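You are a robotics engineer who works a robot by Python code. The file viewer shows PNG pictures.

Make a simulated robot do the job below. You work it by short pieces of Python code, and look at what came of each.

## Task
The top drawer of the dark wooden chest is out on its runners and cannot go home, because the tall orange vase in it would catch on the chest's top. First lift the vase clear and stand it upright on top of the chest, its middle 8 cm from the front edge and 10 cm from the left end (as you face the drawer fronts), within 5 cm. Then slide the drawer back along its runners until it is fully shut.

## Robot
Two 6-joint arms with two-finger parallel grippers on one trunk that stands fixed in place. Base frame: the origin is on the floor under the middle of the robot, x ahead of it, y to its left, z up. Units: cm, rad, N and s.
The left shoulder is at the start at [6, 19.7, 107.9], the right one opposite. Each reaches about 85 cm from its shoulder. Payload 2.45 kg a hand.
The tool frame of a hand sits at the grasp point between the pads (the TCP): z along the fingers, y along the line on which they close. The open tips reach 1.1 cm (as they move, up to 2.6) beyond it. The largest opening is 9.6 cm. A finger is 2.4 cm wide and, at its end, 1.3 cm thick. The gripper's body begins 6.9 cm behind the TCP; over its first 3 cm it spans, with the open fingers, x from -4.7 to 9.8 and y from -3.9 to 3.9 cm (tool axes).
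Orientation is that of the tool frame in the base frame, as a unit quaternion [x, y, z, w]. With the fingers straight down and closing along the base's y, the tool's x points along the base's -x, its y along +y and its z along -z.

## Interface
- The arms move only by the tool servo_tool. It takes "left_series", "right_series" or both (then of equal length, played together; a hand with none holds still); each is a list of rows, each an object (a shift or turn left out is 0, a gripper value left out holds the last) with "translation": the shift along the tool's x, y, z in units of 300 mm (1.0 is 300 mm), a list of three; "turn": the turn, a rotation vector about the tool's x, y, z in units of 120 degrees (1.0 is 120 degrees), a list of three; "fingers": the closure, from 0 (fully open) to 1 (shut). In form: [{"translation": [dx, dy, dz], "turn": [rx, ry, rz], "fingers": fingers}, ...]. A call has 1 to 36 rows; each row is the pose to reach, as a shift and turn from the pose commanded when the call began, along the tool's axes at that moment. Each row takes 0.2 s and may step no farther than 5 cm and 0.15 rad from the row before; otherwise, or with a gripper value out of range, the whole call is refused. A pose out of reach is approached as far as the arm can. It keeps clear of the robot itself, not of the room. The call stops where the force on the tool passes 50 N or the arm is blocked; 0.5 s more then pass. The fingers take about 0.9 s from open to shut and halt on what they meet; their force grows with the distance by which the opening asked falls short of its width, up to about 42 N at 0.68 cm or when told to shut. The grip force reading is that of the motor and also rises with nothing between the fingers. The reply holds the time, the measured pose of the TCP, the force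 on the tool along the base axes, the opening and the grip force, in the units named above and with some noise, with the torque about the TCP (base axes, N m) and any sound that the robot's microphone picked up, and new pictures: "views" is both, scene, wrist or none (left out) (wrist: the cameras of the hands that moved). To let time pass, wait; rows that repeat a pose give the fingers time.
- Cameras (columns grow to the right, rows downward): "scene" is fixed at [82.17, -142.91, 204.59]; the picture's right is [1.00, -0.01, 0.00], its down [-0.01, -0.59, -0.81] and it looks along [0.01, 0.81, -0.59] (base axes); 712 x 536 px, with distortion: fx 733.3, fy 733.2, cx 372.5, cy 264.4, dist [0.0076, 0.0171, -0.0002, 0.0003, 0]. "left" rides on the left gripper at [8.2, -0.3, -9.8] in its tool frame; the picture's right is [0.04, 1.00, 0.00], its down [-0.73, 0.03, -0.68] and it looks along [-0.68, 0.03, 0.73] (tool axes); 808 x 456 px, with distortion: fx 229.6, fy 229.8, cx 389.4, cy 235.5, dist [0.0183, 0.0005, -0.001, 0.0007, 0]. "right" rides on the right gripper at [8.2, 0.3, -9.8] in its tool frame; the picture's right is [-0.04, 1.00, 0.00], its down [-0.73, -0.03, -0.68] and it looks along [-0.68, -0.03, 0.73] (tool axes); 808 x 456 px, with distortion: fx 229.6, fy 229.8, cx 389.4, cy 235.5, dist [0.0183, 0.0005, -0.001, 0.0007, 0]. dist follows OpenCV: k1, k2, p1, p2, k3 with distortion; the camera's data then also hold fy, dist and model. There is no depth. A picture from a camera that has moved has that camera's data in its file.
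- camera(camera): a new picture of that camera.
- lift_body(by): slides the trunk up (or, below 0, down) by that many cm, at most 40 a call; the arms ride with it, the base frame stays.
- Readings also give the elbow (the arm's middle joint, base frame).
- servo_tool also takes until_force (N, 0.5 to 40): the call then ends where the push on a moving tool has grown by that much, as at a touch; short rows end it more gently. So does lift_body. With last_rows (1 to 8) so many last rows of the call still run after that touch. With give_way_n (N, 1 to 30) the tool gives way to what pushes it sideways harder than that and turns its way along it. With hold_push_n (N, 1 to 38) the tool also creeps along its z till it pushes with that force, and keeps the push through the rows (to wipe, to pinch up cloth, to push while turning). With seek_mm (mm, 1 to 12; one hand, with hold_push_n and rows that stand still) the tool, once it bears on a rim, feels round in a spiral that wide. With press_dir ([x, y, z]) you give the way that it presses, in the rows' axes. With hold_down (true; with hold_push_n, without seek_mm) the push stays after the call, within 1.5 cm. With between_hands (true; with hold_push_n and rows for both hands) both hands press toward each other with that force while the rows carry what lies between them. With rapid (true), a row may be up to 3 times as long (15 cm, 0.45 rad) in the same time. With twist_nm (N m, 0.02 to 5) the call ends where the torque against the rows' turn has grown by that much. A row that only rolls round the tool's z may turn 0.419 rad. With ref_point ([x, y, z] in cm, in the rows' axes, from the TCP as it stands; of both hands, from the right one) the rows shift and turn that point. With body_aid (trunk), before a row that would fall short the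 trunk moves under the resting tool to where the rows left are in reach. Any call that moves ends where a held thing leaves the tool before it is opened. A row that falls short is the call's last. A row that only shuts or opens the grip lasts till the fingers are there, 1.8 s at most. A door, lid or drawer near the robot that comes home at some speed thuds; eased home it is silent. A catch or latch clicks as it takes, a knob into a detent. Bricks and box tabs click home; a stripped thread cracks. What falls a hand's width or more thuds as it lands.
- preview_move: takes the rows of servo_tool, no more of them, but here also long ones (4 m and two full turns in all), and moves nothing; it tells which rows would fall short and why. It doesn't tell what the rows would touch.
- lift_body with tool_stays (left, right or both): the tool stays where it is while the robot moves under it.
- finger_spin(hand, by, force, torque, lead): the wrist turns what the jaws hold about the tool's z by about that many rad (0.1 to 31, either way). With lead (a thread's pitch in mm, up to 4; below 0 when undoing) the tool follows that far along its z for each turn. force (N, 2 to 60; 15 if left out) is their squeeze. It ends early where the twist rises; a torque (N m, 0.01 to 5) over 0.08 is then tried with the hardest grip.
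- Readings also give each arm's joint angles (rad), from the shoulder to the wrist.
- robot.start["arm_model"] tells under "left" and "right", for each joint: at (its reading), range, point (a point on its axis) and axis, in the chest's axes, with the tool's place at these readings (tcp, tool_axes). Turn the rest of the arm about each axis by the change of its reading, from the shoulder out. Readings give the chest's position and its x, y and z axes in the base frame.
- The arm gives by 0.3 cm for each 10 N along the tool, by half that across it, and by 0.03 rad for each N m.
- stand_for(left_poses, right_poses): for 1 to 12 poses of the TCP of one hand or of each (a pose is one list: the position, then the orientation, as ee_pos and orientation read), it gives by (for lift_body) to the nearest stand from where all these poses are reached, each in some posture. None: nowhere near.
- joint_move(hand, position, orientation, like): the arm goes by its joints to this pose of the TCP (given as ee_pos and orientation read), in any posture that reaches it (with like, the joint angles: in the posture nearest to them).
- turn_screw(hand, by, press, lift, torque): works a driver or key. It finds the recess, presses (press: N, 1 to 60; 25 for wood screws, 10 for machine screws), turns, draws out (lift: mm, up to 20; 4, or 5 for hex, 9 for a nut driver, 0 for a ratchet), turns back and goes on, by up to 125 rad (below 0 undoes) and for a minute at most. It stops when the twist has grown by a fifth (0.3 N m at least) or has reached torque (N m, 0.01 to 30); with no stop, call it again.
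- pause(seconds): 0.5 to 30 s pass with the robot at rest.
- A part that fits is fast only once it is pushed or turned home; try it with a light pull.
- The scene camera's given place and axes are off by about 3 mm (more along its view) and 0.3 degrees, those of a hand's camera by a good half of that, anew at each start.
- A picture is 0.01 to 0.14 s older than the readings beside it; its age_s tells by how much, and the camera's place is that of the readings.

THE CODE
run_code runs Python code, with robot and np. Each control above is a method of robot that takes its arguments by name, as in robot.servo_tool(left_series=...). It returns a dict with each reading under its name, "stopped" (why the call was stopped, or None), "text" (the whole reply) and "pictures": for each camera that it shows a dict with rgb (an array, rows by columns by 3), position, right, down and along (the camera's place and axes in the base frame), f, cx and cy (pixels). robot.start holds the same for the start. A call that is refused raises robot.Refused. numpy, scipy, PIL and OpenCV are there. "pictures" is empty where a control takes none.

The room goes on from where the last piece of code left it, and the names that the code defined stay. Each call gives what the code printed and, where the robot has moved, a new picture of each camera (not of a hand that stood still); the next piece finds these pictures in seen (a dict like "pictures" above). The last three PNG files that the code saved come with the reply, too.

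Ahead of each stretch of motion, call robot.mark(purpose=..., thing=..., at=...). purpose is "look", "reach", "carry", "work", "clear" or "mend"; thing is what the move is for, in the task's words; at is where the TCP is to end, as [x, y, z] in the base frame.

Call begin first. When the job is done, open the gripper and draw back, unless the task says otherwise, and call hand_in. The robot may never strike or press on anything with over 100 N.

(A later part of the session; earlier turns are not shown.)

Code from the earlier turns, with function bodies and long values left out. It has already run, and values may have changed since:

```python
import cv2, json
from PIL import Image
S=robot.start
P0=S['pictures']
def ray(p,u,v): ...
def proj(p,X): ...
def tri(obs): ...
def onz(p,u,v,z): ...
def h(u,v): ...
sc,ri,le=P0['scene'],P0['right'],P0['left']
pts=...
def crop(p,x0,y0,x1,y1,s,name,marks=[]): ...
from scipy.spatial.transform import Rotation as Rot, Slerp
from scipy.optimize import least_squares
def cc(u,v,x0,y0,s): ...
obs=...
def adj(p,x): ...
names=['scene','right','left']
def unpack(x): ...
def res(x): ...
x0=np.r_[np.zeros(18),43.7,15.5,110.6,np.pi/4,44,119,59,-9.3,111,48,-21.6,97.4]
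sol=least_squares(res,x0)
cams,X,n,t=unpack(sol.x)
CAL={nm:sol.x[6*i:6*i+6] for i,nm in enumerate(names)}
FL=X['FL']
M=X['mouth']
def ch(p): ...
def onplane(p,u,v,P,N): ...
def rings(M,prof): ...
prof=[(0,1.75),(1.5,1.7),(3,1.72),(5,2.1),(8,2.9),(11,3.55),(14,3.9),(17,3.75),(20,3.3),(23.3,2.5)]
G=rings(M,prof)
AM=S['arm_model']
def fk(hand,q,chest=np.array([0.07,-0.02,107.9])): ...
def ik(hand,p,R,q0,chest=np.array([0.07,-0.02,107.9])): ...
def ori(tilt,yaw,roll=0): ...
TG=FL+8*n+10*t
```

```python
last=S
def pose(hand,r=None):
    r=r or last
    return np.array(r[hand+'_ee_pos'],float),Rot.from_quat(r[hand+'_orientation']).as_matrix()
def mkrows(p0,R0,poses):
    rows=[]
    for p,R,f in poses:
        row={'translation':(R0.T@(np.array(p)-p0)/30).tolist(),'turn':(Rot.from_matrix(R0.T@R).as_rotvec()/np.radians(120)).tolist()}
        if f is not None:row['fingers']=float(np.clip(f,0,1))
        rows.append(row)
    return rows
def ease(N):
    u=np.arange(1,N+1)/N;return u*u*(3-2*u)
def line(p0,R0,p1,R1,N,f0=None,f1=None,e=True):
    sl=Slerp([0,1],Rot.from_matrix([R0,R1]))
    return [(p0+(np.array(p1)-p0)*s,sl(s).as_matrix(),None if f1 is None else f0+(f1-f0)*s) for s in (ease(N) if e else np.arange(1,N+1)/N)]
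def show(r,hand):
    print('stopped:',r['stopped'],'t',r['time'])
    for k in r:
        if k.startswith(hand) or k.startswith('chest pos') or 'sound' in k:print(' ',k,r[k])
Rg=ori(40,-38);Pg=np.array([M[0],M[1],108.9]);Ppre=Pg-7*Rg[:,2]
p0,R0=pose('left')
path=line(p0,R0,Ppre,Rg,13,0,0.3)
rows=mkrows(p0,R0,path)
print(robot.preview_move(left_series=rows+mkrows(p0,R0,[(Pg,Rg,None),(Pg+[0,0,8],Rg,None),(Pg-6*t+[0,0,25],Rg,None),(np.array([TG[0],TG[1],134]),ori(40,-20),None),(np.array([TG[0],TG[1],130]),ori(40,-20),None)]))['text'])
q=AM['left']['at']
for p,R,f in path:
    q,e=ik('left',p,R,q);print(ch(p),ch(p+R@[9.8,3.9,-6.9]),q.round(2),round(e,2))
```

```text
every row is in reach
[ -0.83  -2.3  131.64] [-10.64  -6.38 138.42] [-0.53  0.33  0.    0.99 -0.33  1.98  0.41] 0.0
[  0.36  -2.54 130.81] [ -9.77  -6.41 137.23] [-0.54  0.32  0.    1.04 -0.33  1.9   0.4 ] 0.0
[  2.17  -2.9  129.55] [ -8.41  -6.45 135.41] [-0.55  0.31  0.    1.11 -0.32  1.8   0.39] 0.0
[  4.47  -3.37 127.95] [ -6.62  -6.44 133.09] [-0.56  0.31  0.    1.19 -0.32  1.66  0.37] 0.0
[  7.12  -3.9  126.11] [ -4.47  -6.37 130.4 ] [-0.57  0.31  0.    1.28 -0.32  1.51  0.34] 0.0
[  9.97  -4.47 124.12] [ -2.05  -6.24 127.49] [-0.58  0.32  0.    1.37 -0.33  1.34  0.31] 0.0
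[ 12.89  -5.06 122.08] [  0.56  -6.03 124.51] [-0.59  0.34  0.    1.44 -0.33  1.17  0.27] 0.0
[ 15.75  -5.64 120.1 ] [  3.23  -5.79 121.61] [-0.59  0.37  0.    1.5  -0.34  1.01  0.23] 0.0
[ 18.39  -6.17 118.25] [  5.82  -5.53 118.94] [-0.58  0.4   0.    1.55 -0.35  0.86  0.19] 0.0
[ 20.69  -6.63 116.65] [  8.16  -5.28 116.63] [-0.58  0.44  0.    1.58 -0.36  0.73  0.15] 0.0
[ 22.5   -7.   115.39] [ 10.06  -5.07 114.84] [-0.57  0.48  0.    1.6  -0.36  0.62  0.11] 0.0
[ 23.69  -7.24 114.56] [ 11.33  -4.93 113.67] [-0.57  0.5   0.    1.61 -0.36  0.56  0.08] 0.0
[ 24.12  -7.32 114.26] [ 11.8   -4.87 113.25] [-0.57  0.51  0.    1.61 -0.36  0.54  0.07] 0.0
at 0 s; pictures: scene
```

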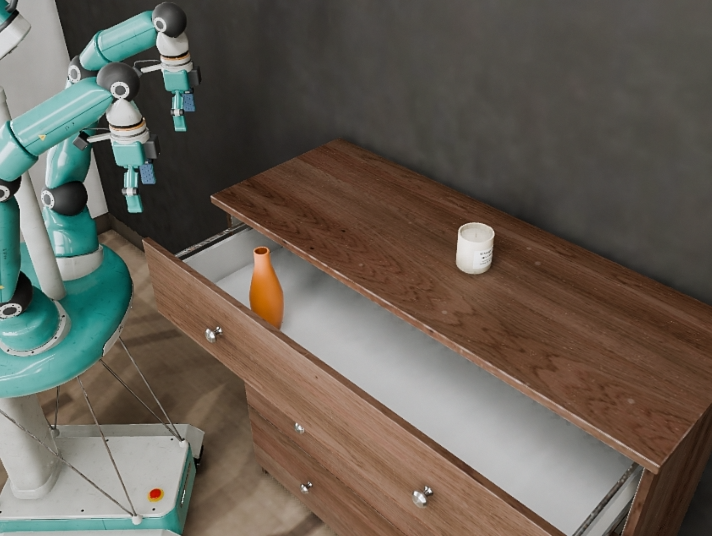

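```python
robot.mark(purpose='reach',thing='tall orange vase',at=Pg.round(1).tolist())
last=robot.servo_tool(left_series=rows);show(last,'left');print(Ppre)
```

```text
stopped: None t 3.6
  left_ee_pos [55.41, -6.67, 114.43]
  left_orientation [0.303, 0.89, -0.111, 0.322]
  left_force [-0.1, 0.0, 0.0]
  left_wrist_torque [-0.01, 0.0, 0.02]
  left_gripper_width 6.72
  left_grasp_force 0.1
  left_joint angles [-0.574, 0.499, 0.0, 1.607, -0.361, 0.552, 0.08]
  left_elbow [22.12, 19.47, 137.34]
  left joints allow a turn about the tool's z of [2.967, -2.967]
  chest position [0.06, -0.02, 107.9]
[ 55.68664672  -6.76922446 114.2623111 ]
at 4 s; pictures: scene, left
```

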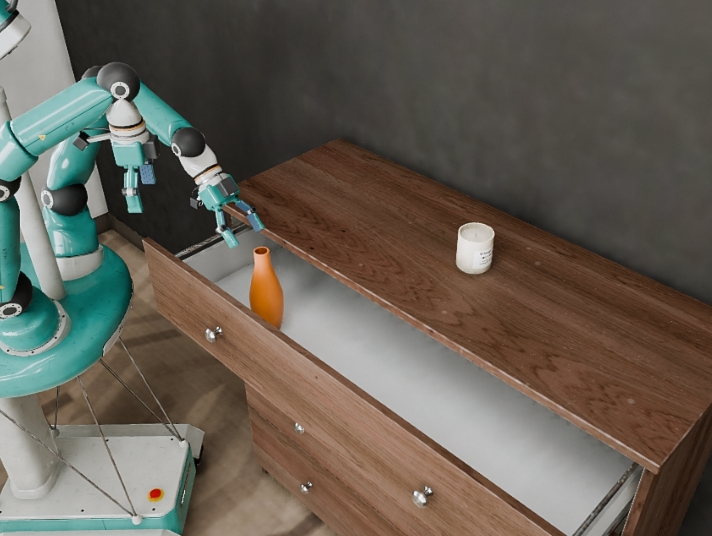

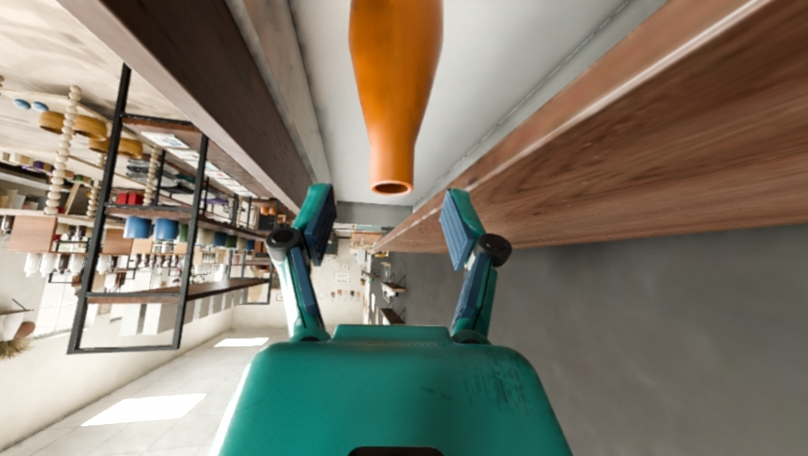

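```python
L1=seen['left'];L1c=dict(L1)
print(L1['position'],L1['along'])
crop(L1,320,60,480,220,6,'c1.png',proj(L1,rings(M,prof[:6])))
crop(L1,320,60,480,220,6,'c2.png')
print(proj(L1,M))
print(tri([(L1,391.7,187)]+[(cams[c],u,v) for c,u,v in obs['mouth']]))
print(last['text'])
```

```text
[ 45.43   0.8  116.62] [ 0.7998 -0.5865 -0.1283]
[[388.4742404  189.49991047]]
(array([ 59.27548474,  -9.46150704, 110.70779054]), [[-2.1, 1.4], [0.3, 0.3], [0.5, 0.1], [0.7, -0.3]])
time: 3.6
left_ee_pos: [55.41, -6.67, 114.43]
left_orientation: [0.303, 0.89, -0.111, 0.322]
left_force: [-0.1, 0.0, 0.0]
left_wrist_torque: [-0.01, 0.0, 0.02]
left_gripper_width: 6.72
left_grasp_force: 0.1
left_joint angles: [-0.574, 0.499, 0.0, 1.607, -0.361, 0.552, 0.08]
left_elbow: [22.12, 19.47, 137.34]
right_ee_pos: [39.32, -19.48, 131.84]
right_orientation: [0.0, 1.0, 0.0, -0.001]
right_force: [0.4, 0.7, -1.0]
right_wrist_torque: [0.01, -0.01, 0.0]
right_gripper_width: 9.6
right_grasp_force: 0.1
right_joint angles: [-0.454, 0.216, 0.0, 1.07, -0.344, 1.993, 0.333]
right_elbow: [15.67, -26.3, 139.6]
left joints allow a turn about the tool's z of: [2.967, -2.967]
trunk travel left (down, up): [-55.4, 3.6]
chest position: [0.06, -0.02, 107.9]
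chest axes: [[1.0, -0.0002, -0.0004], [0.0002, 1.0, 0.0], [0.0004, 0.0, 1.0]]
at 4 s; pictures: c1.png, c2.png
```

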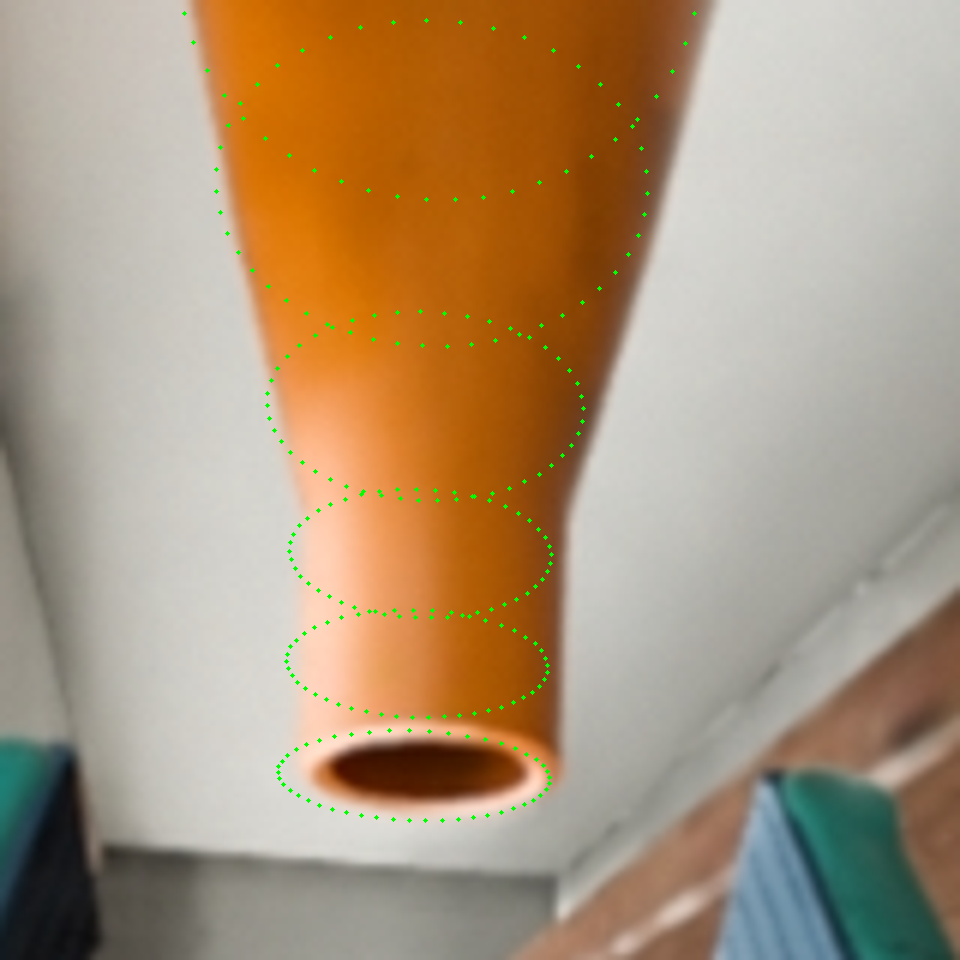

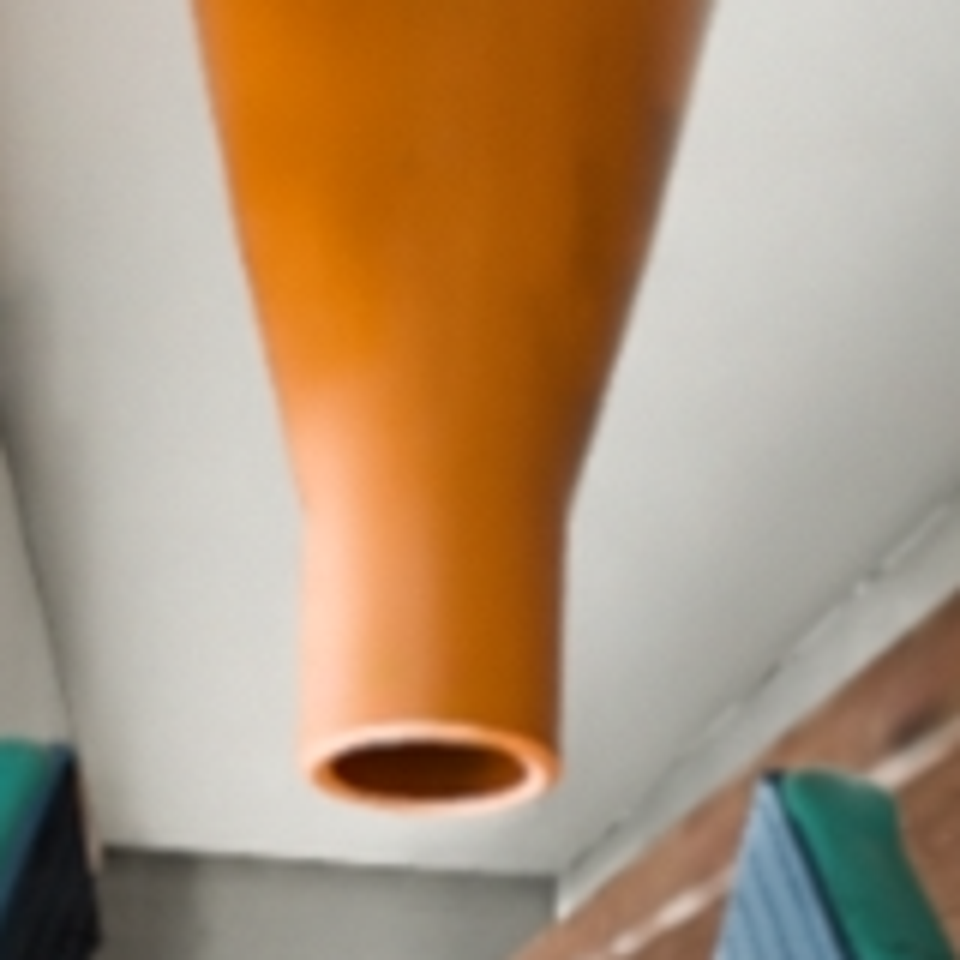

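```python
Pg=np.array([59.33,-9.41,109.0])
p0,R0=pose('left')
path=line(p0,R0,Pg,Rg,6,0.3,0.36)+[(Pg,Rg,0.5),(Pg,Rg,0.62),(Pg,Rg,0.78)]
last=robot.servo_tool(left_series=mkrows(p0,R0,path));show(last,'left')
```

```text
stopped: None t 6.7
  left_ee_pos [59.56, -9.6, 109.06]
  left_orientation [0.309, 0.887, -0.111, 0.324]
  left_force [1.1, -0.9, 1.4]
  left_mean force [0.27, -0.22, 0.76]
  left_wrist_torque [0.04, -0.09, -0.02]
  left_gripper_width 4.64
  left_grasp_force 36.7
  left_joint angles [-0.543, 0.686, 0.0, 1.496, -0.38, 0.466, 0.073]
  left_elbow [26.59, 16.21, 134.27]
  left joints allow a turn about the tool's z of [2.967, -2.967]
  chest position [0.06, -0.03, 107.91]
at 7 s; pictures: scene, left
```

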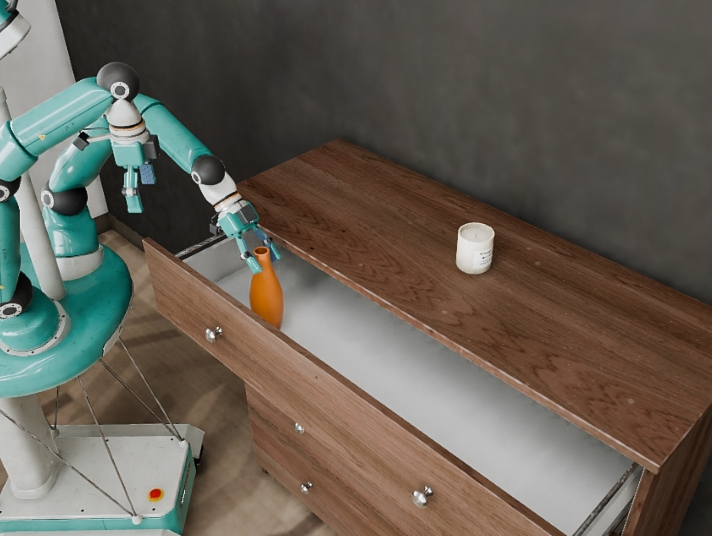

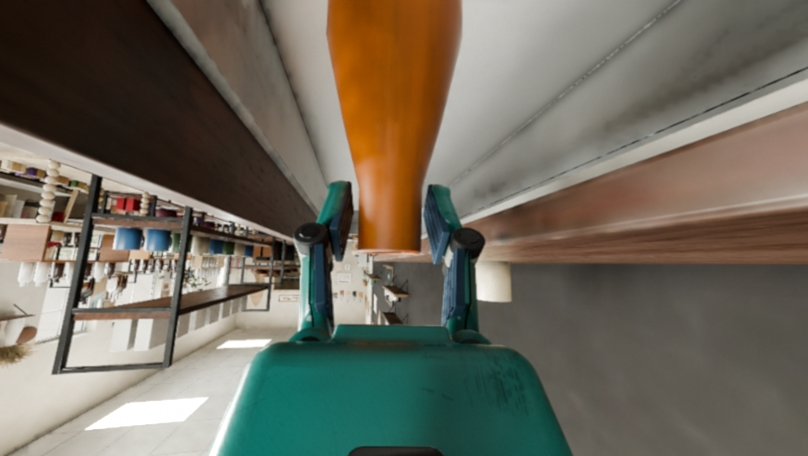

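```python
r=robot.camera(camera='left');L2=r['pictures']['left'];print(r['text'])
SC2=seen['scene']
crop(L2,290,130,490,290,6,'c1.png')
crop(SC2,200,190,310,340,8,'c2.png')
crop(L2,290,0,490,290,4,'c3.png',proj(L2,rings([59.33,-9.41,110.65],prof[:7])))
```

```text
taken
at 7 s; pictures: c1.png, c2.png, c3.png
```

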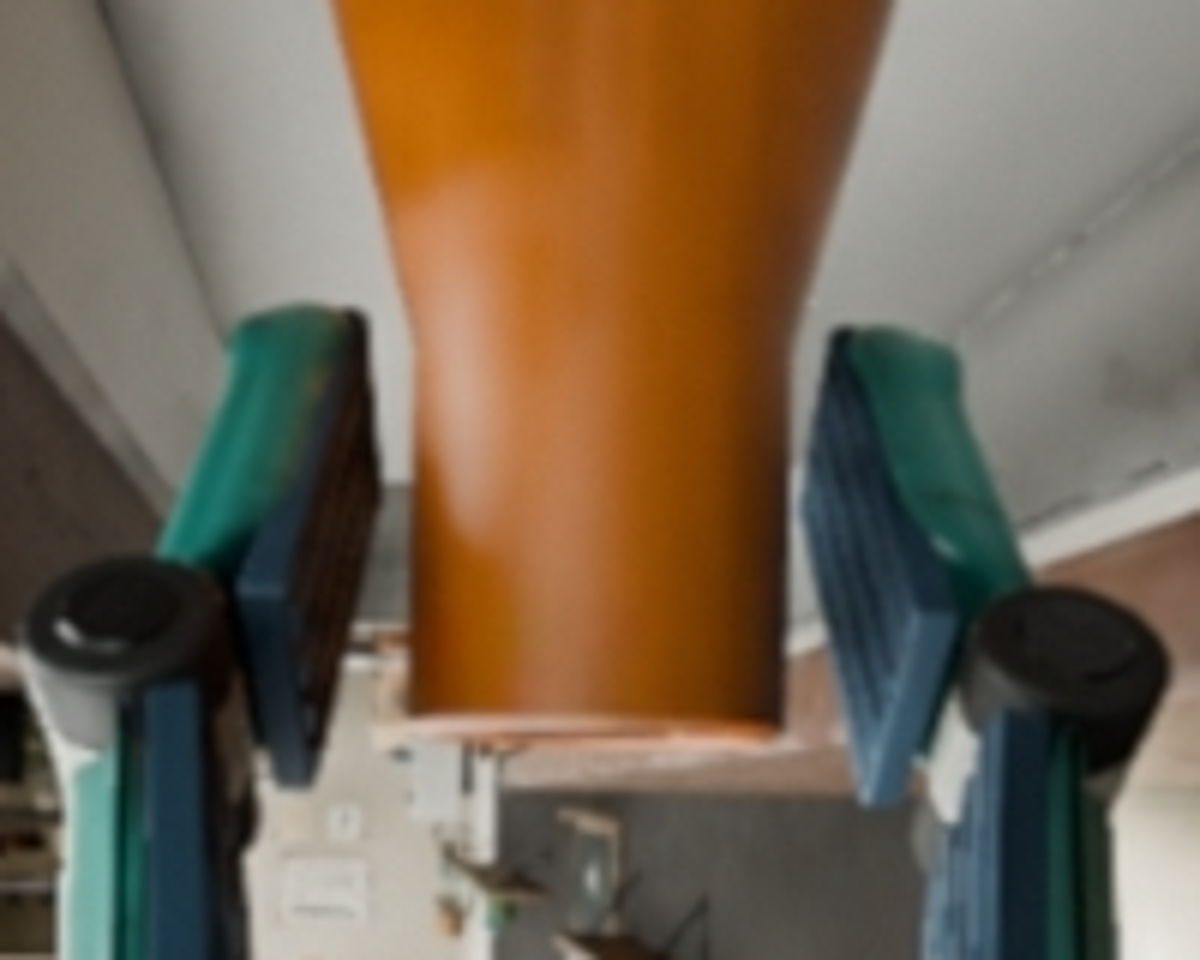

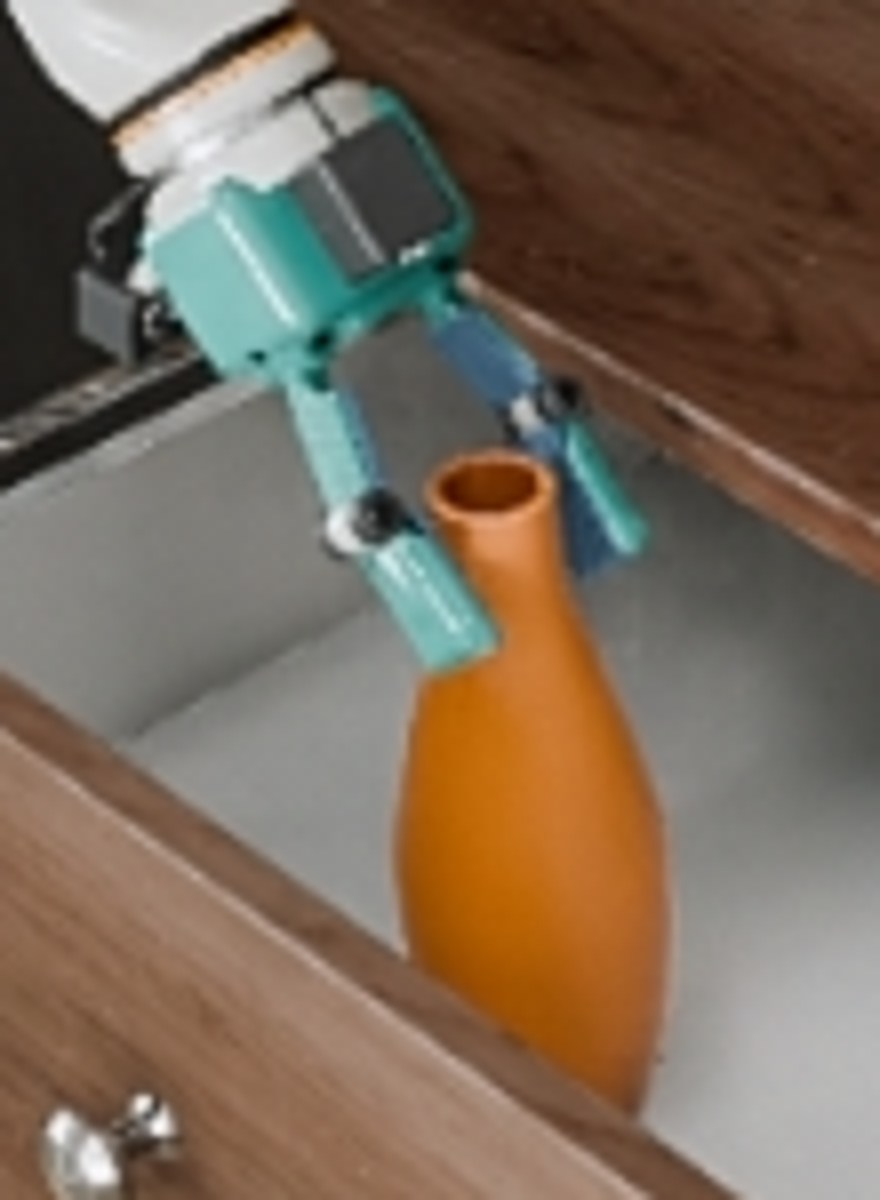

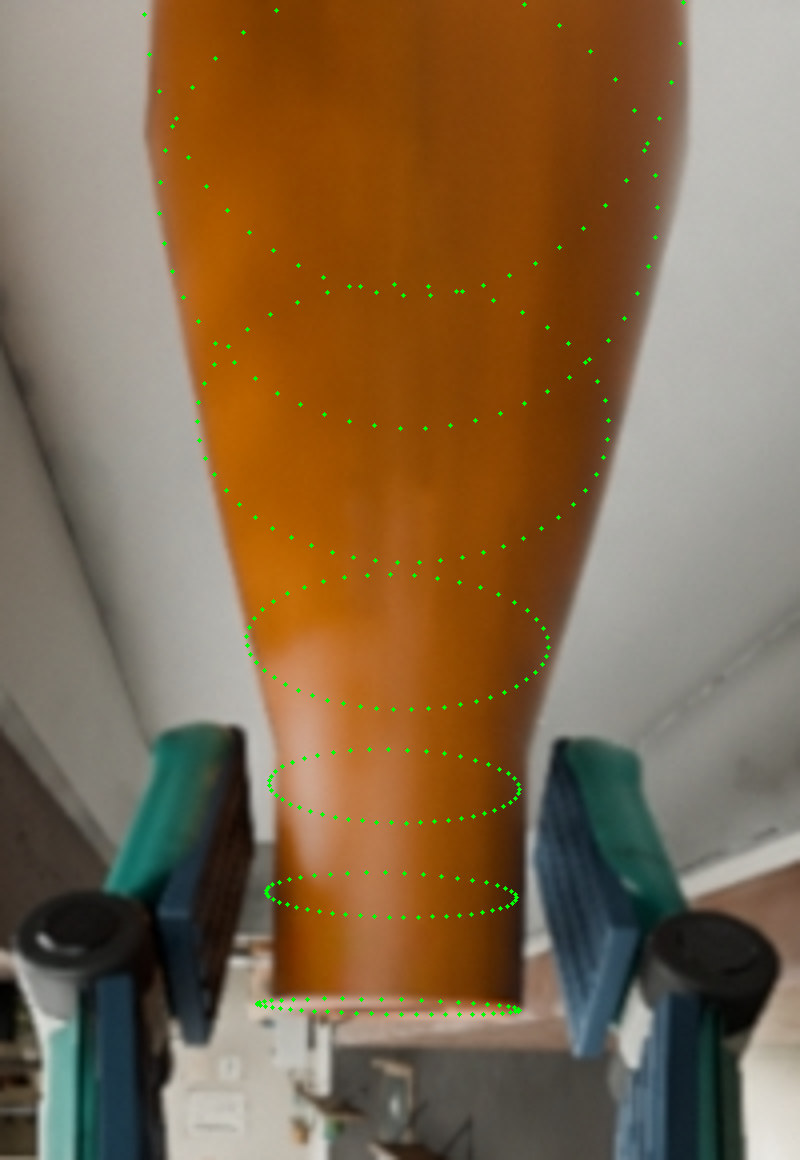

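```python
Pset=np.array([TG[0],TG[1],130.5])
robot.mark(purpose='carry',thing='tall orange vase',at=Pset.round(1).tolist())
p0,R0=pose('left');Pgm,Rgm=p0.copy(),R0.copy()
path=line(p0,R0,p0+[0,0,5],R0,5)
last=robot.servo_tool(left_series=mkrows(p0,R0,path));show(last,'left')
```

```text
stopped: None t 8.0
  left_ee_pos [59.52, -9.26, 113.96]
  left_orientation [0.308, 0.888, -0.11, 0.322]
  left_force [0.4, -0.4, -3.9]
  left_wrist_torque [-0.02, -0.02, 0.02]
  left_gripper_width 4.64
  left_grasp_force 36.9
  left_joint angles [-0.569, 0.648, 0.0, 1.389, -0.316, 0.614, 0.017]
  left_elbow [25.3, 16.67, 135.02]
  left joints allow a turn about the tool's z of [2.967, -2.967]
  chest position [0.1, -0.03, 107.9]
at 8 s; pictures: scene, left
```

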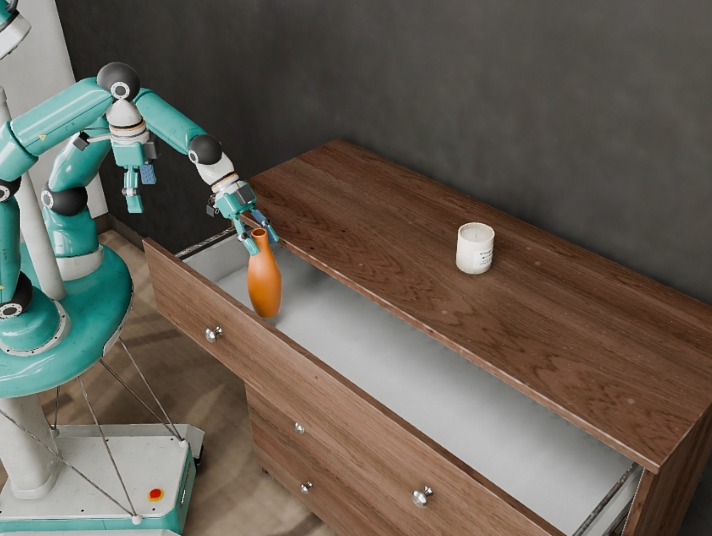

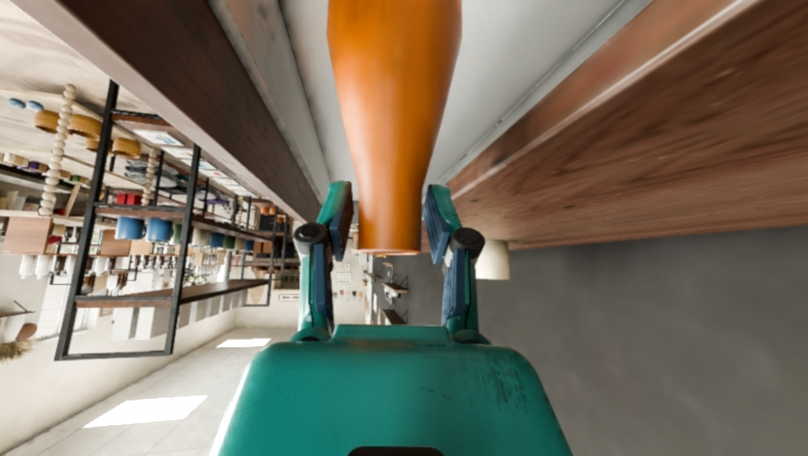

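```python
p0,R0=pose('left')
off=np.array([59.33,-9.41,110.65])-Pgm
prof=[(0,1.75),(1.5,1.7),(3,1.72),(5,2.1),(8,2.9),(11,3.6),(13,3.9),(17,3.7),(20,3.2),(22.3,2.5)]
scn=adj(seen['scene'],CAL['scene'])
crop(seen['scene'],220,210,310,335,8,'c1.png',proj(scn,rings(p0+off,[prof[0],prof[6],prof[-1]])))
from scipy.interpolate import CubicSpline, PchipInterpolator
def W(tt,nn,z):p=FL+tt*t+nn*n;p[2]=z;return p
Rset=Rot.from_euler('z',18,degrees=True).as_matrix()@Rgm
Pover=np.array([TG[0]+0.25,TG[1]-0.1,132.3])
c0=ch(p0);c1=ch(Pover)
wp=np.array([c0,[27.2,-7.0,121],[24.5,-7.0,129],[22.0,-6.3,133.0],[18.5,-2.5,134.6],[13,4.5,134.4],[c1[0]+0.5,c1[1]-0.5,133.5],c1])
d=np.r_[0,np.cumsum(np.linalg.norm(np.diff(wp,axis=0),axis=1))];sp=PchipInterpolator(d/d[-1],wp)
sl=Slerp([0,1],Rot.from_matrix([R0,Rset]))
path=[(W(*sp(s)),sl(s).as_matrix(),None) for s in ease(24)]
q=last['left_joint angles']
for p,R,f in path:
    q,e=ik('left',p,R,q);print(ch(p),q.round(2),round(e,2))
rows=mkrows(p0,R0,path)
print(robot.preview_move(left_series=rows)['text'])
```

```text
[ 28.56  -6.41 114.16] [-0.57  0.65  0.    1.39 -0.32  0.61  0.02] 0.0
[ 28.48  -6.48 114.74] [-0.57  0.64  0.    1.38 -0.32  0.63  0.03] 0.0
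[ 28.33  -6.59 115.66] [-0.58  0.64  0.    1.37 -0.33  0.65  0.04] 0.0
[ 28.11  -6.74 116.89] [-0.59  0.62  0.    1.35 -0.33  0.69  0.06] 0.0
[ 27.81  -6.88 118.37] [-0.61  0.61  0.    1.32 -0.34  0.73  0.07] 0.0
[ 27.42  -6.98 120.09] [-0.62  0.6   0.    1.29 -0.34  0.78  0.09] 0.0
[ 26.94  -7.   122.  ] [-0.63  0.58  0.    1.24 -0.35  0.84  0.1 ] 0.0
[ 26.35  -7.   124.08] [-0.65  0.57  0.    1.19 -0.35  0.9   0.11] 0.0
[ 25.61  -7.   126.27] [-0.67  0.56  0.    1.14 -0.36  0.97  0.12] 0.0
[ 24.73  -7.   128.49] [-0.68  0.55  0.    1.08 -0.36  1.04  0.13] 0.0
[ 23.62  -6.87 130.79] [-0.69  0.54  0.    1.02 -0.37  1.12  0.14] 0.0
[ 22.22  -6.39 132.81] [-0.7   0.52  0.    0.97 -0.37  1.18  0.14] 0.0
[ 20.68  -5.2  133.89] [-0.69  0.49  0.    0.97 -0.38  1.21  0.13] 0.0
[ 19.04  -3.15 134.55] [-0.65  0.46  0.    0.97 -0.37  1.23  0.1 ] 0.0
[ 17.51  -1.32 134.59] [-0.61  0.42  0.    1.   -0.36  1.22  0.08] 0.0
[ 16.07   0.47 134.56] [-0.57  0.39  0.    1.03 -0.35  1.21  0.06] 0.0
[ 14.75   2.19 134.51] [-0.54  0.36  0.    1.04 -0.35  1.21  0.04] 0.0
[ 13.55   3.77 134.44] [-0.5   0.34  0.    1.06 -0.34  1.2   0.01] 0.0
[ 12.49   5.21 134.33] [-0.46  0.33  0.    1.06 -0.33  1.2  -0.01] 0.0
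[ 11.56   6.55 134.02] [-0.43  0.31  0.    1.08 -0.32  1.19 -0.03] 0.0
[ 10.9    7.44 133.63] [-0.41  0.3   0.    1.1  -0.31  1.17 -0.05] 0.0
[ 10.51   7.86 133.09] [-0.39  0.29  0.    1.13 -0.31  1.15 -0.05] 0.0
[ 10.31   8.06 132.51] [-0.38  0.27  0.    1.16 -0.31  1.13 -0.04] 0.0
[ 10.25   8.11 132.3 ] [-0.38  0.27  0.    1.17 -0.31  1.12 -0.04] 0.0
every row is in reach
at 8 s; pictures: scene, c1.png
```

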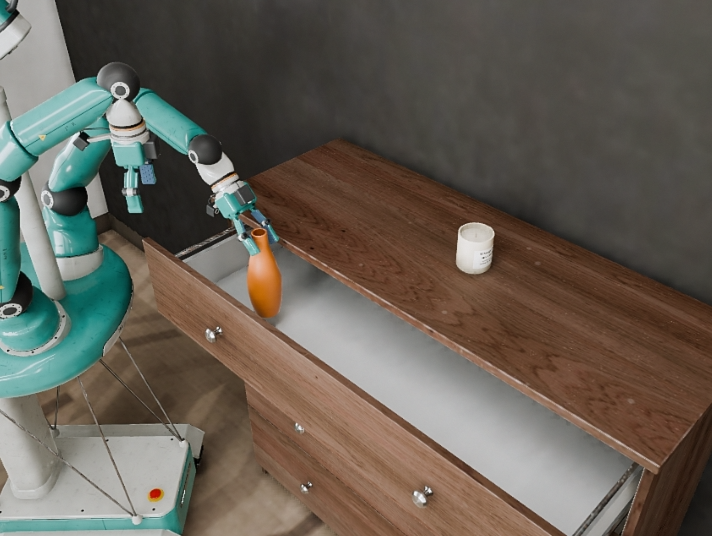

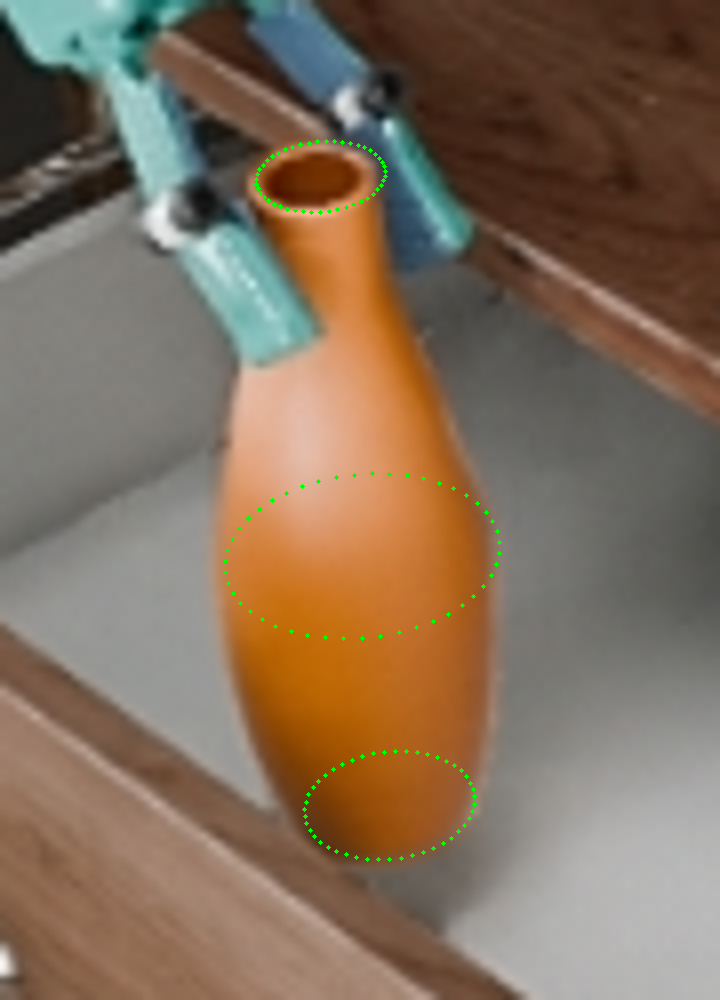

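```python
last=robot.servo_tool(left_series=rows);show(last,'left')
p0,R0=pose('left');print(ch(p0), np.degrees(Rot.from_matrix(R0@Rset.T).as_rotvec()))
```

```text
stopped: None t 13.4
  left_ee_pos [56.67, 13.89, 132.0]
  left_orientation [0.17, 0.923, -0.062, 0.339]
  left_force [-1.0, 1.4, -3.7]
  left_wrist_torque [-0.01, -0.01, -0.01]
  left_gripper_width 4.64
  left_grasp_force 36.9
  left_joint angles [-0.379, 0.264, 0.0, 1.18, -0.302, 1.114, -0.051]
  left_elbow [17.38, 26.42, 138.9]
  left joints allow a turn about the tool's z of [2.967, -2.967]
  chest position [0.08, -0.02, 107.9]
[ 10.25   8.02 132.  ] [-0.2262     -0.19286971 -0.51154423]
at 13 s; pictures: scene, left
```

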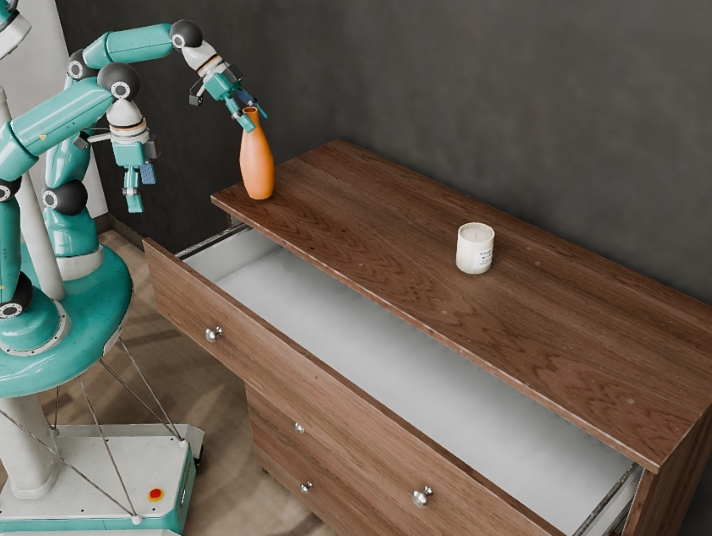

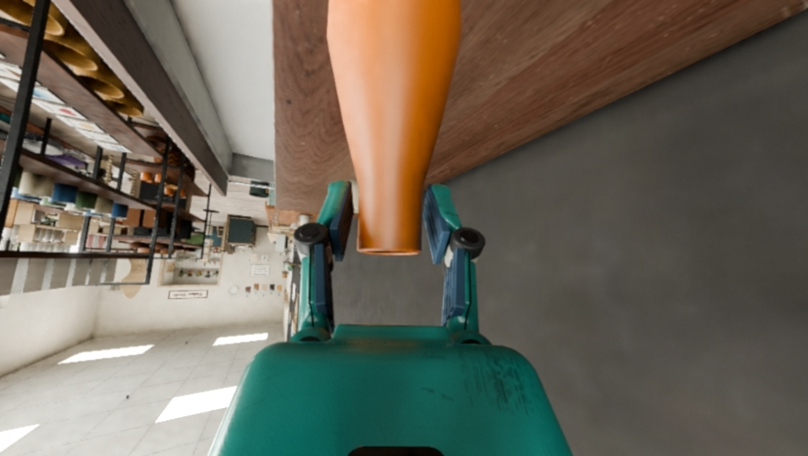

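```python
p0,R0=pose('left')
path=line(p0,R0,p0+[0,0,-2.4],R0,10,e=False)
last=robot.servo_tool(left_series=mkrows(p0,R0,path),until_force=3.5);show(last,'left')
p0,R0=pose('left')
sp_=robot.camera(camera='scene')['pictures']['scene'];scn=adj(sp_,CAL['scene'])
crop(sp_,200,90,310,215,8,'c1.png',proj(scn,rings(p0+R0@Rgm.T@off,[prof[0],prof[6],prof[-1]])))
```

```text
stopped: stopped in row 9 (left hand): the force on the tool changed by as much as was asked; the commanded pose now lies on the row's line, as far along as the tool got t 15.7
  left_ee_pos [56.76, 13.88, 130.51]
  left_orientation [0.169, 0.923, -0.062, 0.34]
  left_force [0.6, 0.2, -1.5]
  left_wrist_torque [-0.05, -0.01, 0.03]
  left_gripper_width 4.64
  left_grasp_force 37.3
  left_joint angles [-0.365, 0.246, 0.0, 1.257, -0.302, 1.052, -0.045]
  left_elbow [16.74, 26.88, 139.02]
  left joints allow a turn about the tool's z of [2.967, -2.967]
  chest position [0.07, -0.03, 107.9]
at 16 s; pictures: scene, left, c1.png
```

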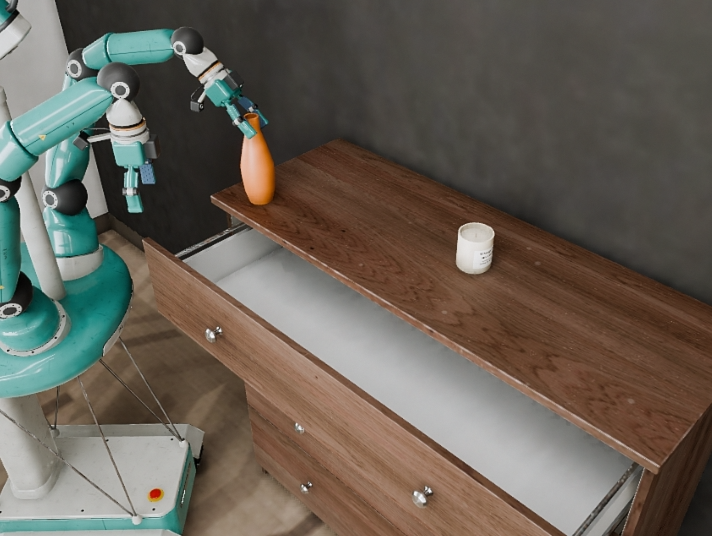

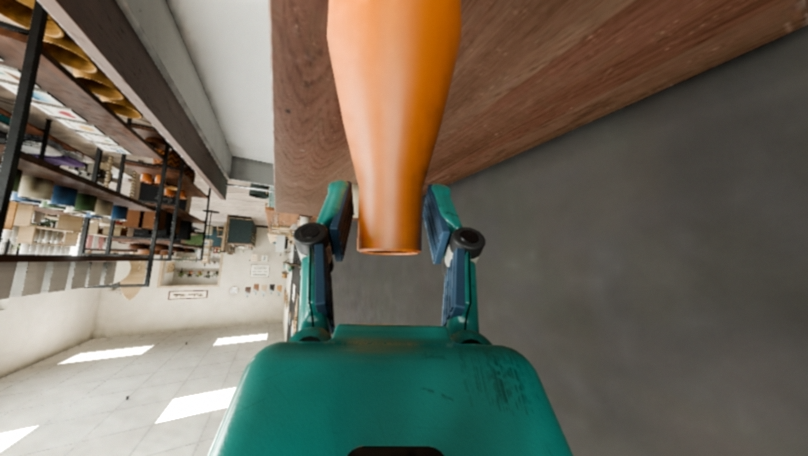

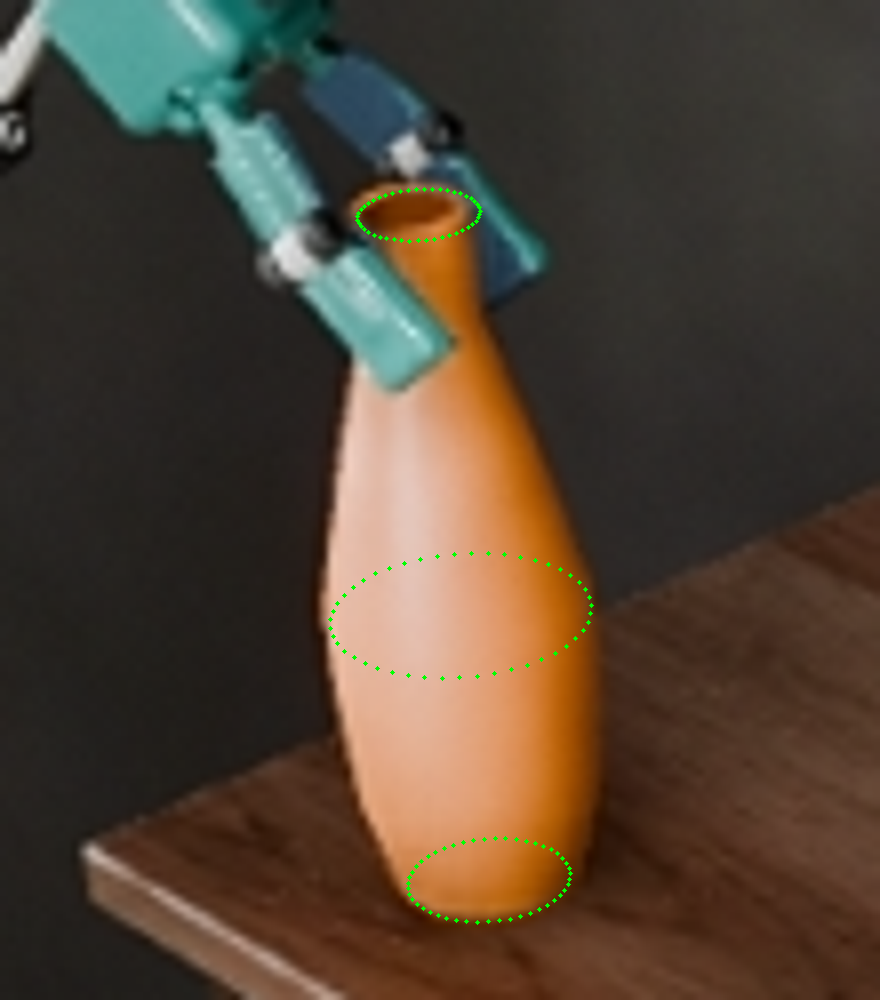

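```python
p0,R0=pose('left')
hz=R0[:,2].copy();hz[2]=0;hz/=np.linalg.norm(hz)
Pback=p0-15*hz+[0,0,5.5]
path=[(p0,R0,0.5),(p0,R0,0.25)]
C=p0-7*R0[:,2]
for s in ease(9):
    path.append(((1-s)**2*p0+2*s*(1-s)*C+s*s*Pback,R0,0.25*(1-s)))
rows=mkrows(p0,R0,path)
pv=robot.preview_move(left_series=rows)['text'];print(pv)
if 'every row is in reach' in pv:
    robot.mark(purpose='clear',thing='tall orange vase',at=Pback.round(1).tolist())
    last=robot.servo_tool(left_series=rows);show(last,'left')
```

```text
every row is in reach
stopped: None t 18.6
  left_ee_pos [42.67, 19.07, 136.19]
  left_orientation [0.166, 0.924, -0.062, 0.34]
  left_force [0.7, -0.2, -0.5]
  left_wrist_torque [-0.03, 0.0, -0.02]
  left_gripper_width 9.58
  left_grasp_force 0.0
  left_joint angles [-0.459, -0.134, 0.0, 1.459, -0.335, 1.251, -0.003]
  left_elbow [5.17, 31.8, 139.25]
  left joints allow a turn about the tool's z of [2.967, -2.967]
  chest position [0.06, -0.03, 107.9]
at 19 s; pictures: scene, left
```

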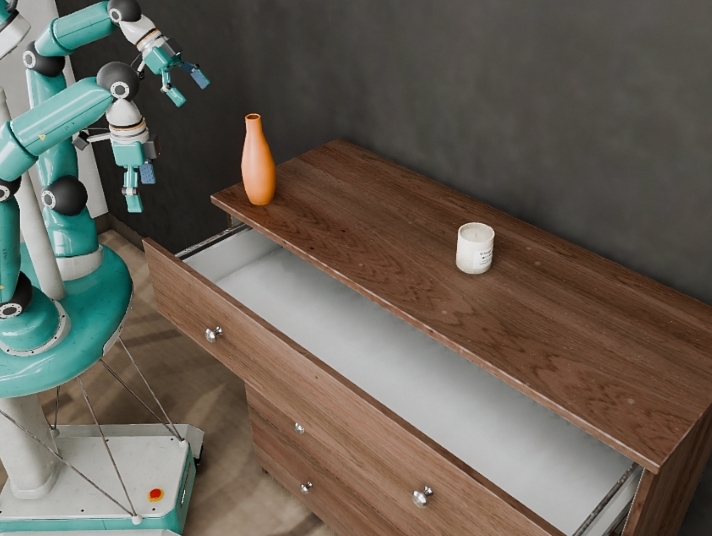

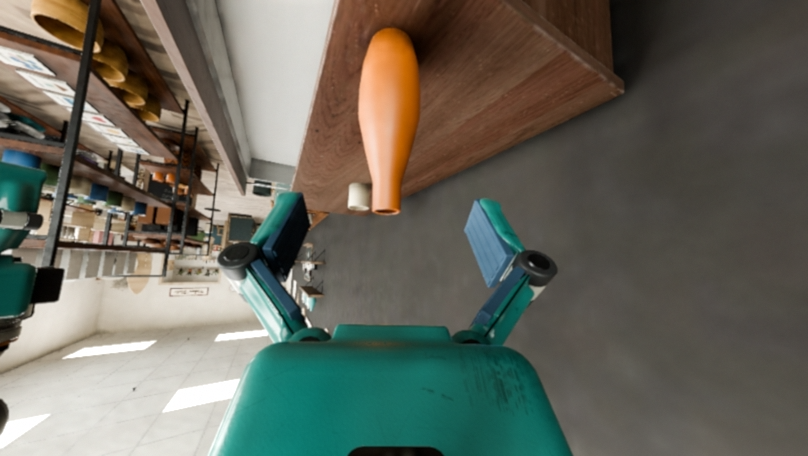

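```python
scn=adj(seen['scene'],CAL['scene'])
Xv,rr=tri([(scn,252.3,116),(seen['left'],386,211.5)]);print('vase mouth',ch(Xv),rr)
for u,v in[(422,671),(597,857),(609,976)]:
    print('knob',ch(onplane(scn,*h(u,v),FL+29.3*t,t)))
print('knobR',ch(onz(scn,*h(840,998),96.8)))
for tt in(38,44):
  for tilt,yaw in[(45,45),(55,45),(60,45),(70,45),(55,35)]:
    q=last['right_joint angles'];out=[]
    for nn in(-25,-14,-1):
        q,e=ik('right',W(tt,nn,102),ori(tilt,yaw),q);out.append((q[[0,1,3,4,5,6]].round(2).tolist(),round(e,1)))
    print(tt,tilt,yaw,out)
```

```text
vase mouth [ 10.16   7.92 132.11] [[-0.2, 0.5], [0.5, 0.8]]
knob [ 29.3  -23.12  96.65]
knob [29.3  -1.44 48.58]
knob [29.3  -1.17 22.21]
knobR [ 90.24 -23.22  96.8 ]
38 45 45 [([0.42, 0.34, 1.88, 0.74, 0.65, -1.84], np.float64(0.0)), ([0.19, 0.51, 1.69, 0.67, 0.54, -1.59], np.float64(0.0)), ([-0.0, 0.79, 1.29, 0.44, 0.56, -1.2], np.float64(0.0))]
38 55 45 [([0.5, 0.36, 1.93, 1.06, 0.73, -2.19], np.float64(0.0)), ([0.26, 0.52, 1.77, 1.1, 0.57, -2.05], np.float64(0.0)), ([0.05, 0.77, 1.42, 0.93, 0.49, -1.7], np.float64(0.0))]
38 60 45 [([0.53, 0.38, 1.95, 1.18, 0.79, -2.33], np.float64(0.0)), ([0.29, 0.53, 1.8, 1.28, 0.63, -2.24], np.float64(0.0)), ([0.08, 0.77, 1.46, 1.19, 0.5, -1.97], np.float64(0.0))]
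38 70 45 [([0.6, 0.44, 1.97, 1.36, 0.95, -2.55], np.float64(0.0)), ([0.35, 0.58, 1.84, 1.54, 0.78, -2.53], np.float64(0.0)), ([0.12, 0.8, 1.53, 1.59, 0.62, -2.38], np.float64(0.0))]
38 55 35 [([0.47, 0.31, 2.06, 1.3, 0.57, -2.3], np.float64(0.0)), ([0.22, 0.47, 1.89, 1.41, 0.4, -2.22], np.float64(0.0)), ([0.01, 0.73, 1.54, 1.15, 0.28, -1.8], np.float64(0.0))]
44 45 45 [([0.46, 0.47, 1.61, 0.65, 0.78, -1.75], np.float64(0.0)), ([0.26, 0.63, 1.42, 0.57, 0.7, -1.51], np.float64(0.0)), ([0.07, 0.93, 0.95, 0.38, 0.77, -1.16], np.float64(0.0))]
44 55 45 [([0.53, 0.49, 1.66, 0.93, 0.83, -2.04], np.float64(0.0)), ([0.32, 0.63, 1.5, 0.92, 0.7, -1.87], np.float64(0.0)), ([0.12, 0.9, 1.1, 0.75, 0.65, -1.52], np.float64(0.0))]
44 60 45 [([0.56, 0.5, 1.68, 1.05, 0.88, -2.16], np.float64(0.0)), ([0.35, 0.64, 1.53, 1.09, 0.73, -2.03], np.float64(0.0)), ([0.14, 0.89, 1.16, 0.95, 0.64, -1.72], np.float64(0.0))]
44 70 45 [([0.62, 0.56, 1.71, 1.25, 1.0, -2.37], np.float64(0.0)), ([0.4, 0.68, 1.58, 1.35, 0.84, -2.31], np.float64(0.0)), ([0.19, 0.91, 1.24, 1.32, 0.7, -2.09], np.float64(0.0))]
44 55 35 [([0.51, 0.42, 1.81, 1.11, 0.65, -2.1], np.float64(0.0)), ([0.28, 0.57, 1.65, 1.11, 0.49, -1.94], np.float64(0.0)), ([0.08, 0.83, 1.27, 0.82, 0.42, -1.49], np.float64(0.0))]
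at 19 s; pictures: none, as the robot has not moved
```

```python
Rp=ori(60,45.1);Ppp=W(44,-25.5,101)
p0,R0=pose('right')
C=W(39,-31,106);sl=Slerp([0,1],Rot.from_matrix([R0,Rp]))
path=[((1-s)**2*p0+2*s*(1-s)*C+s*s*Ppp,sl(s).as_matrix(),min(1,1.6*s)) for s in ease(17)]
q=last['right_joint angles'];pp=p0
for p,R,f in path:
    q,e=ik('right',p,R,q);print(ch(p),ch(p+R@[9.8,0,-6.9]),q.round(2),round(e,2),np.linalg.norm(p-pp).round(1));pp=p
rows=mkrows(p0,R0,path)
pv=robot.preview_move(right_series=rows+mkrows(p0,R0,[(W(44,-12,101),Rp,None),(W(44,1,101),Rp,None)]))['text'];print(pv)
if 'every row is in reach' in pv:
    robot.mark(purpose='reach',thing='top drawer',at=Ppp.round(1).tolist())
    last=robot.servo_tool(right_series=rows);show(last,'right');print(ch(pose('right')[0]))
```

```text
[ 21.88 -27.93 131.37] [ 14.96 -34.95 138.19] [-0.43  0.2   0.    1.12 -0.34  1.95  0.32] 0.0 0.6
[ 22.85 -28.1  129.93] [ 16.   -35.44 136.47] [-0.4   0.16  0.    1.2  -0.34  1.86  0.28] 0.0 1.7
[ 24.33 -28.33 127.76] [ 17.6  -36.16 133.84] [-0.34  0.12  0.    1.32 -0.33  1.73  0.22] 0.0 2.6
[ 26.18 -28.58 125.04] [ 19.65 -37.01 130.5 ] [-0.26  0.07  0.    1.44 -0.31  1.57  0.12] 0.0 3.3
[ 28.28 -28.8  121.99] [ 22.03 -37.9  126.67] [-0.16  0.04  0.    1.56 -0.28  1.38  0.  ] 0.0 3.7
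[ 30.5  -28.95 118.79] [ 24.63 -38.71 122.56] [-0.05  0.03  0.    1.67 -0.22  1.19 -0.15] 0.0 3.9
[ 32.73 -29.   115.62] [ 27.35 -39.36 118.37] [ 0.07  0.03  0.    1.76 -0.13  1.01 -0.35] 0.0 3.9
[ 34.87 -28.93 112.62] [ 30.07 -39.79 114.27] [ 0.18  0.06  0.    1.82  0.    0.85 -0.59] 0.0 3.7
[ 36.85 -28.72 109.9 ] [ 32.7  -39.96 110.42] [ 0.29  0.11  0.    1.85  0.19  0.74 -0.88] 0.0 3.4
[ 38.61 -28.38 107.53] [ 35.17 -39.85 106.93] [ 0.37  0.18  0.    1.86  0.41  0.68 -1.2 ] 0.0 3.0
[ 40.12 -27.94 105.56] [ 37.41 -39.49 103.9 ] [ 0.44  0.25  0.    1.85  0.63  0.67 -1.51] 0.0 2.5
[ 41.37 -27.42 104.  ] [ 39.36 -38.94 101.38] [ 0.49  0.32  0.    1.82  0.79  0.7  -1.75] 0.0 2.1
[ 42.36 -26.87 102.81] [ 40.99 -38.27  99.36] [ 0.53  0.38  0.    1.79  0.91  0.75 -1.93] 0.0 1.6
[ 43.09 -26.35 101.97] [ 42.28 -37.57  97.85] [ 0.55  0.44  0.    1.75  0.98  0.8  -2.06] 0.0 1.2
[ 43.6  -25.91 101.41] [ 43.21 -36.96  96.8 ] [ 0.57  0.48  0.    1.72  1.03  0.84 -2.14] 0.0 0.9
[ 43.9  -25.61 101.1 ] [ 43.79 -36.53  96.17] [ 0.58  0.51  0.    1.7   1.06  0.87 -2.18] 0.0 0.5
[ 44.  -25.5 101. ] [ 43.99 -36.38  95.96] [ 0.58  0.52  0.    1.69  1.06  0.88 -2.2 ] 0.0 0.2
every row is in reach
stopped: None t 22.9
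  right_ee_pos [56.86, -33.57, 101.21]
  right_orientation [-0.331, 0.801, 0.19, 0.462]
  right_force [0.4, 0.9, 0.4]
  right_wrist_torque [0.01, -0.01, 0.05]
  right_gripper_width 0.0
  right_grasp_force 32.4
  right_joint angles [0.574, 0.501, 0.0, 1.702, 1.066, 0.874, -2.19]
  right_elbow [22.05, -39.13, 129.95]
  right joints allow a turn about the tool's z of [5.061, -0.698]
  chest position [0.05, -0.02, 107.9]
[ 43.85 -25.5  101.21]
at 23 s; pictures: scene, right
```

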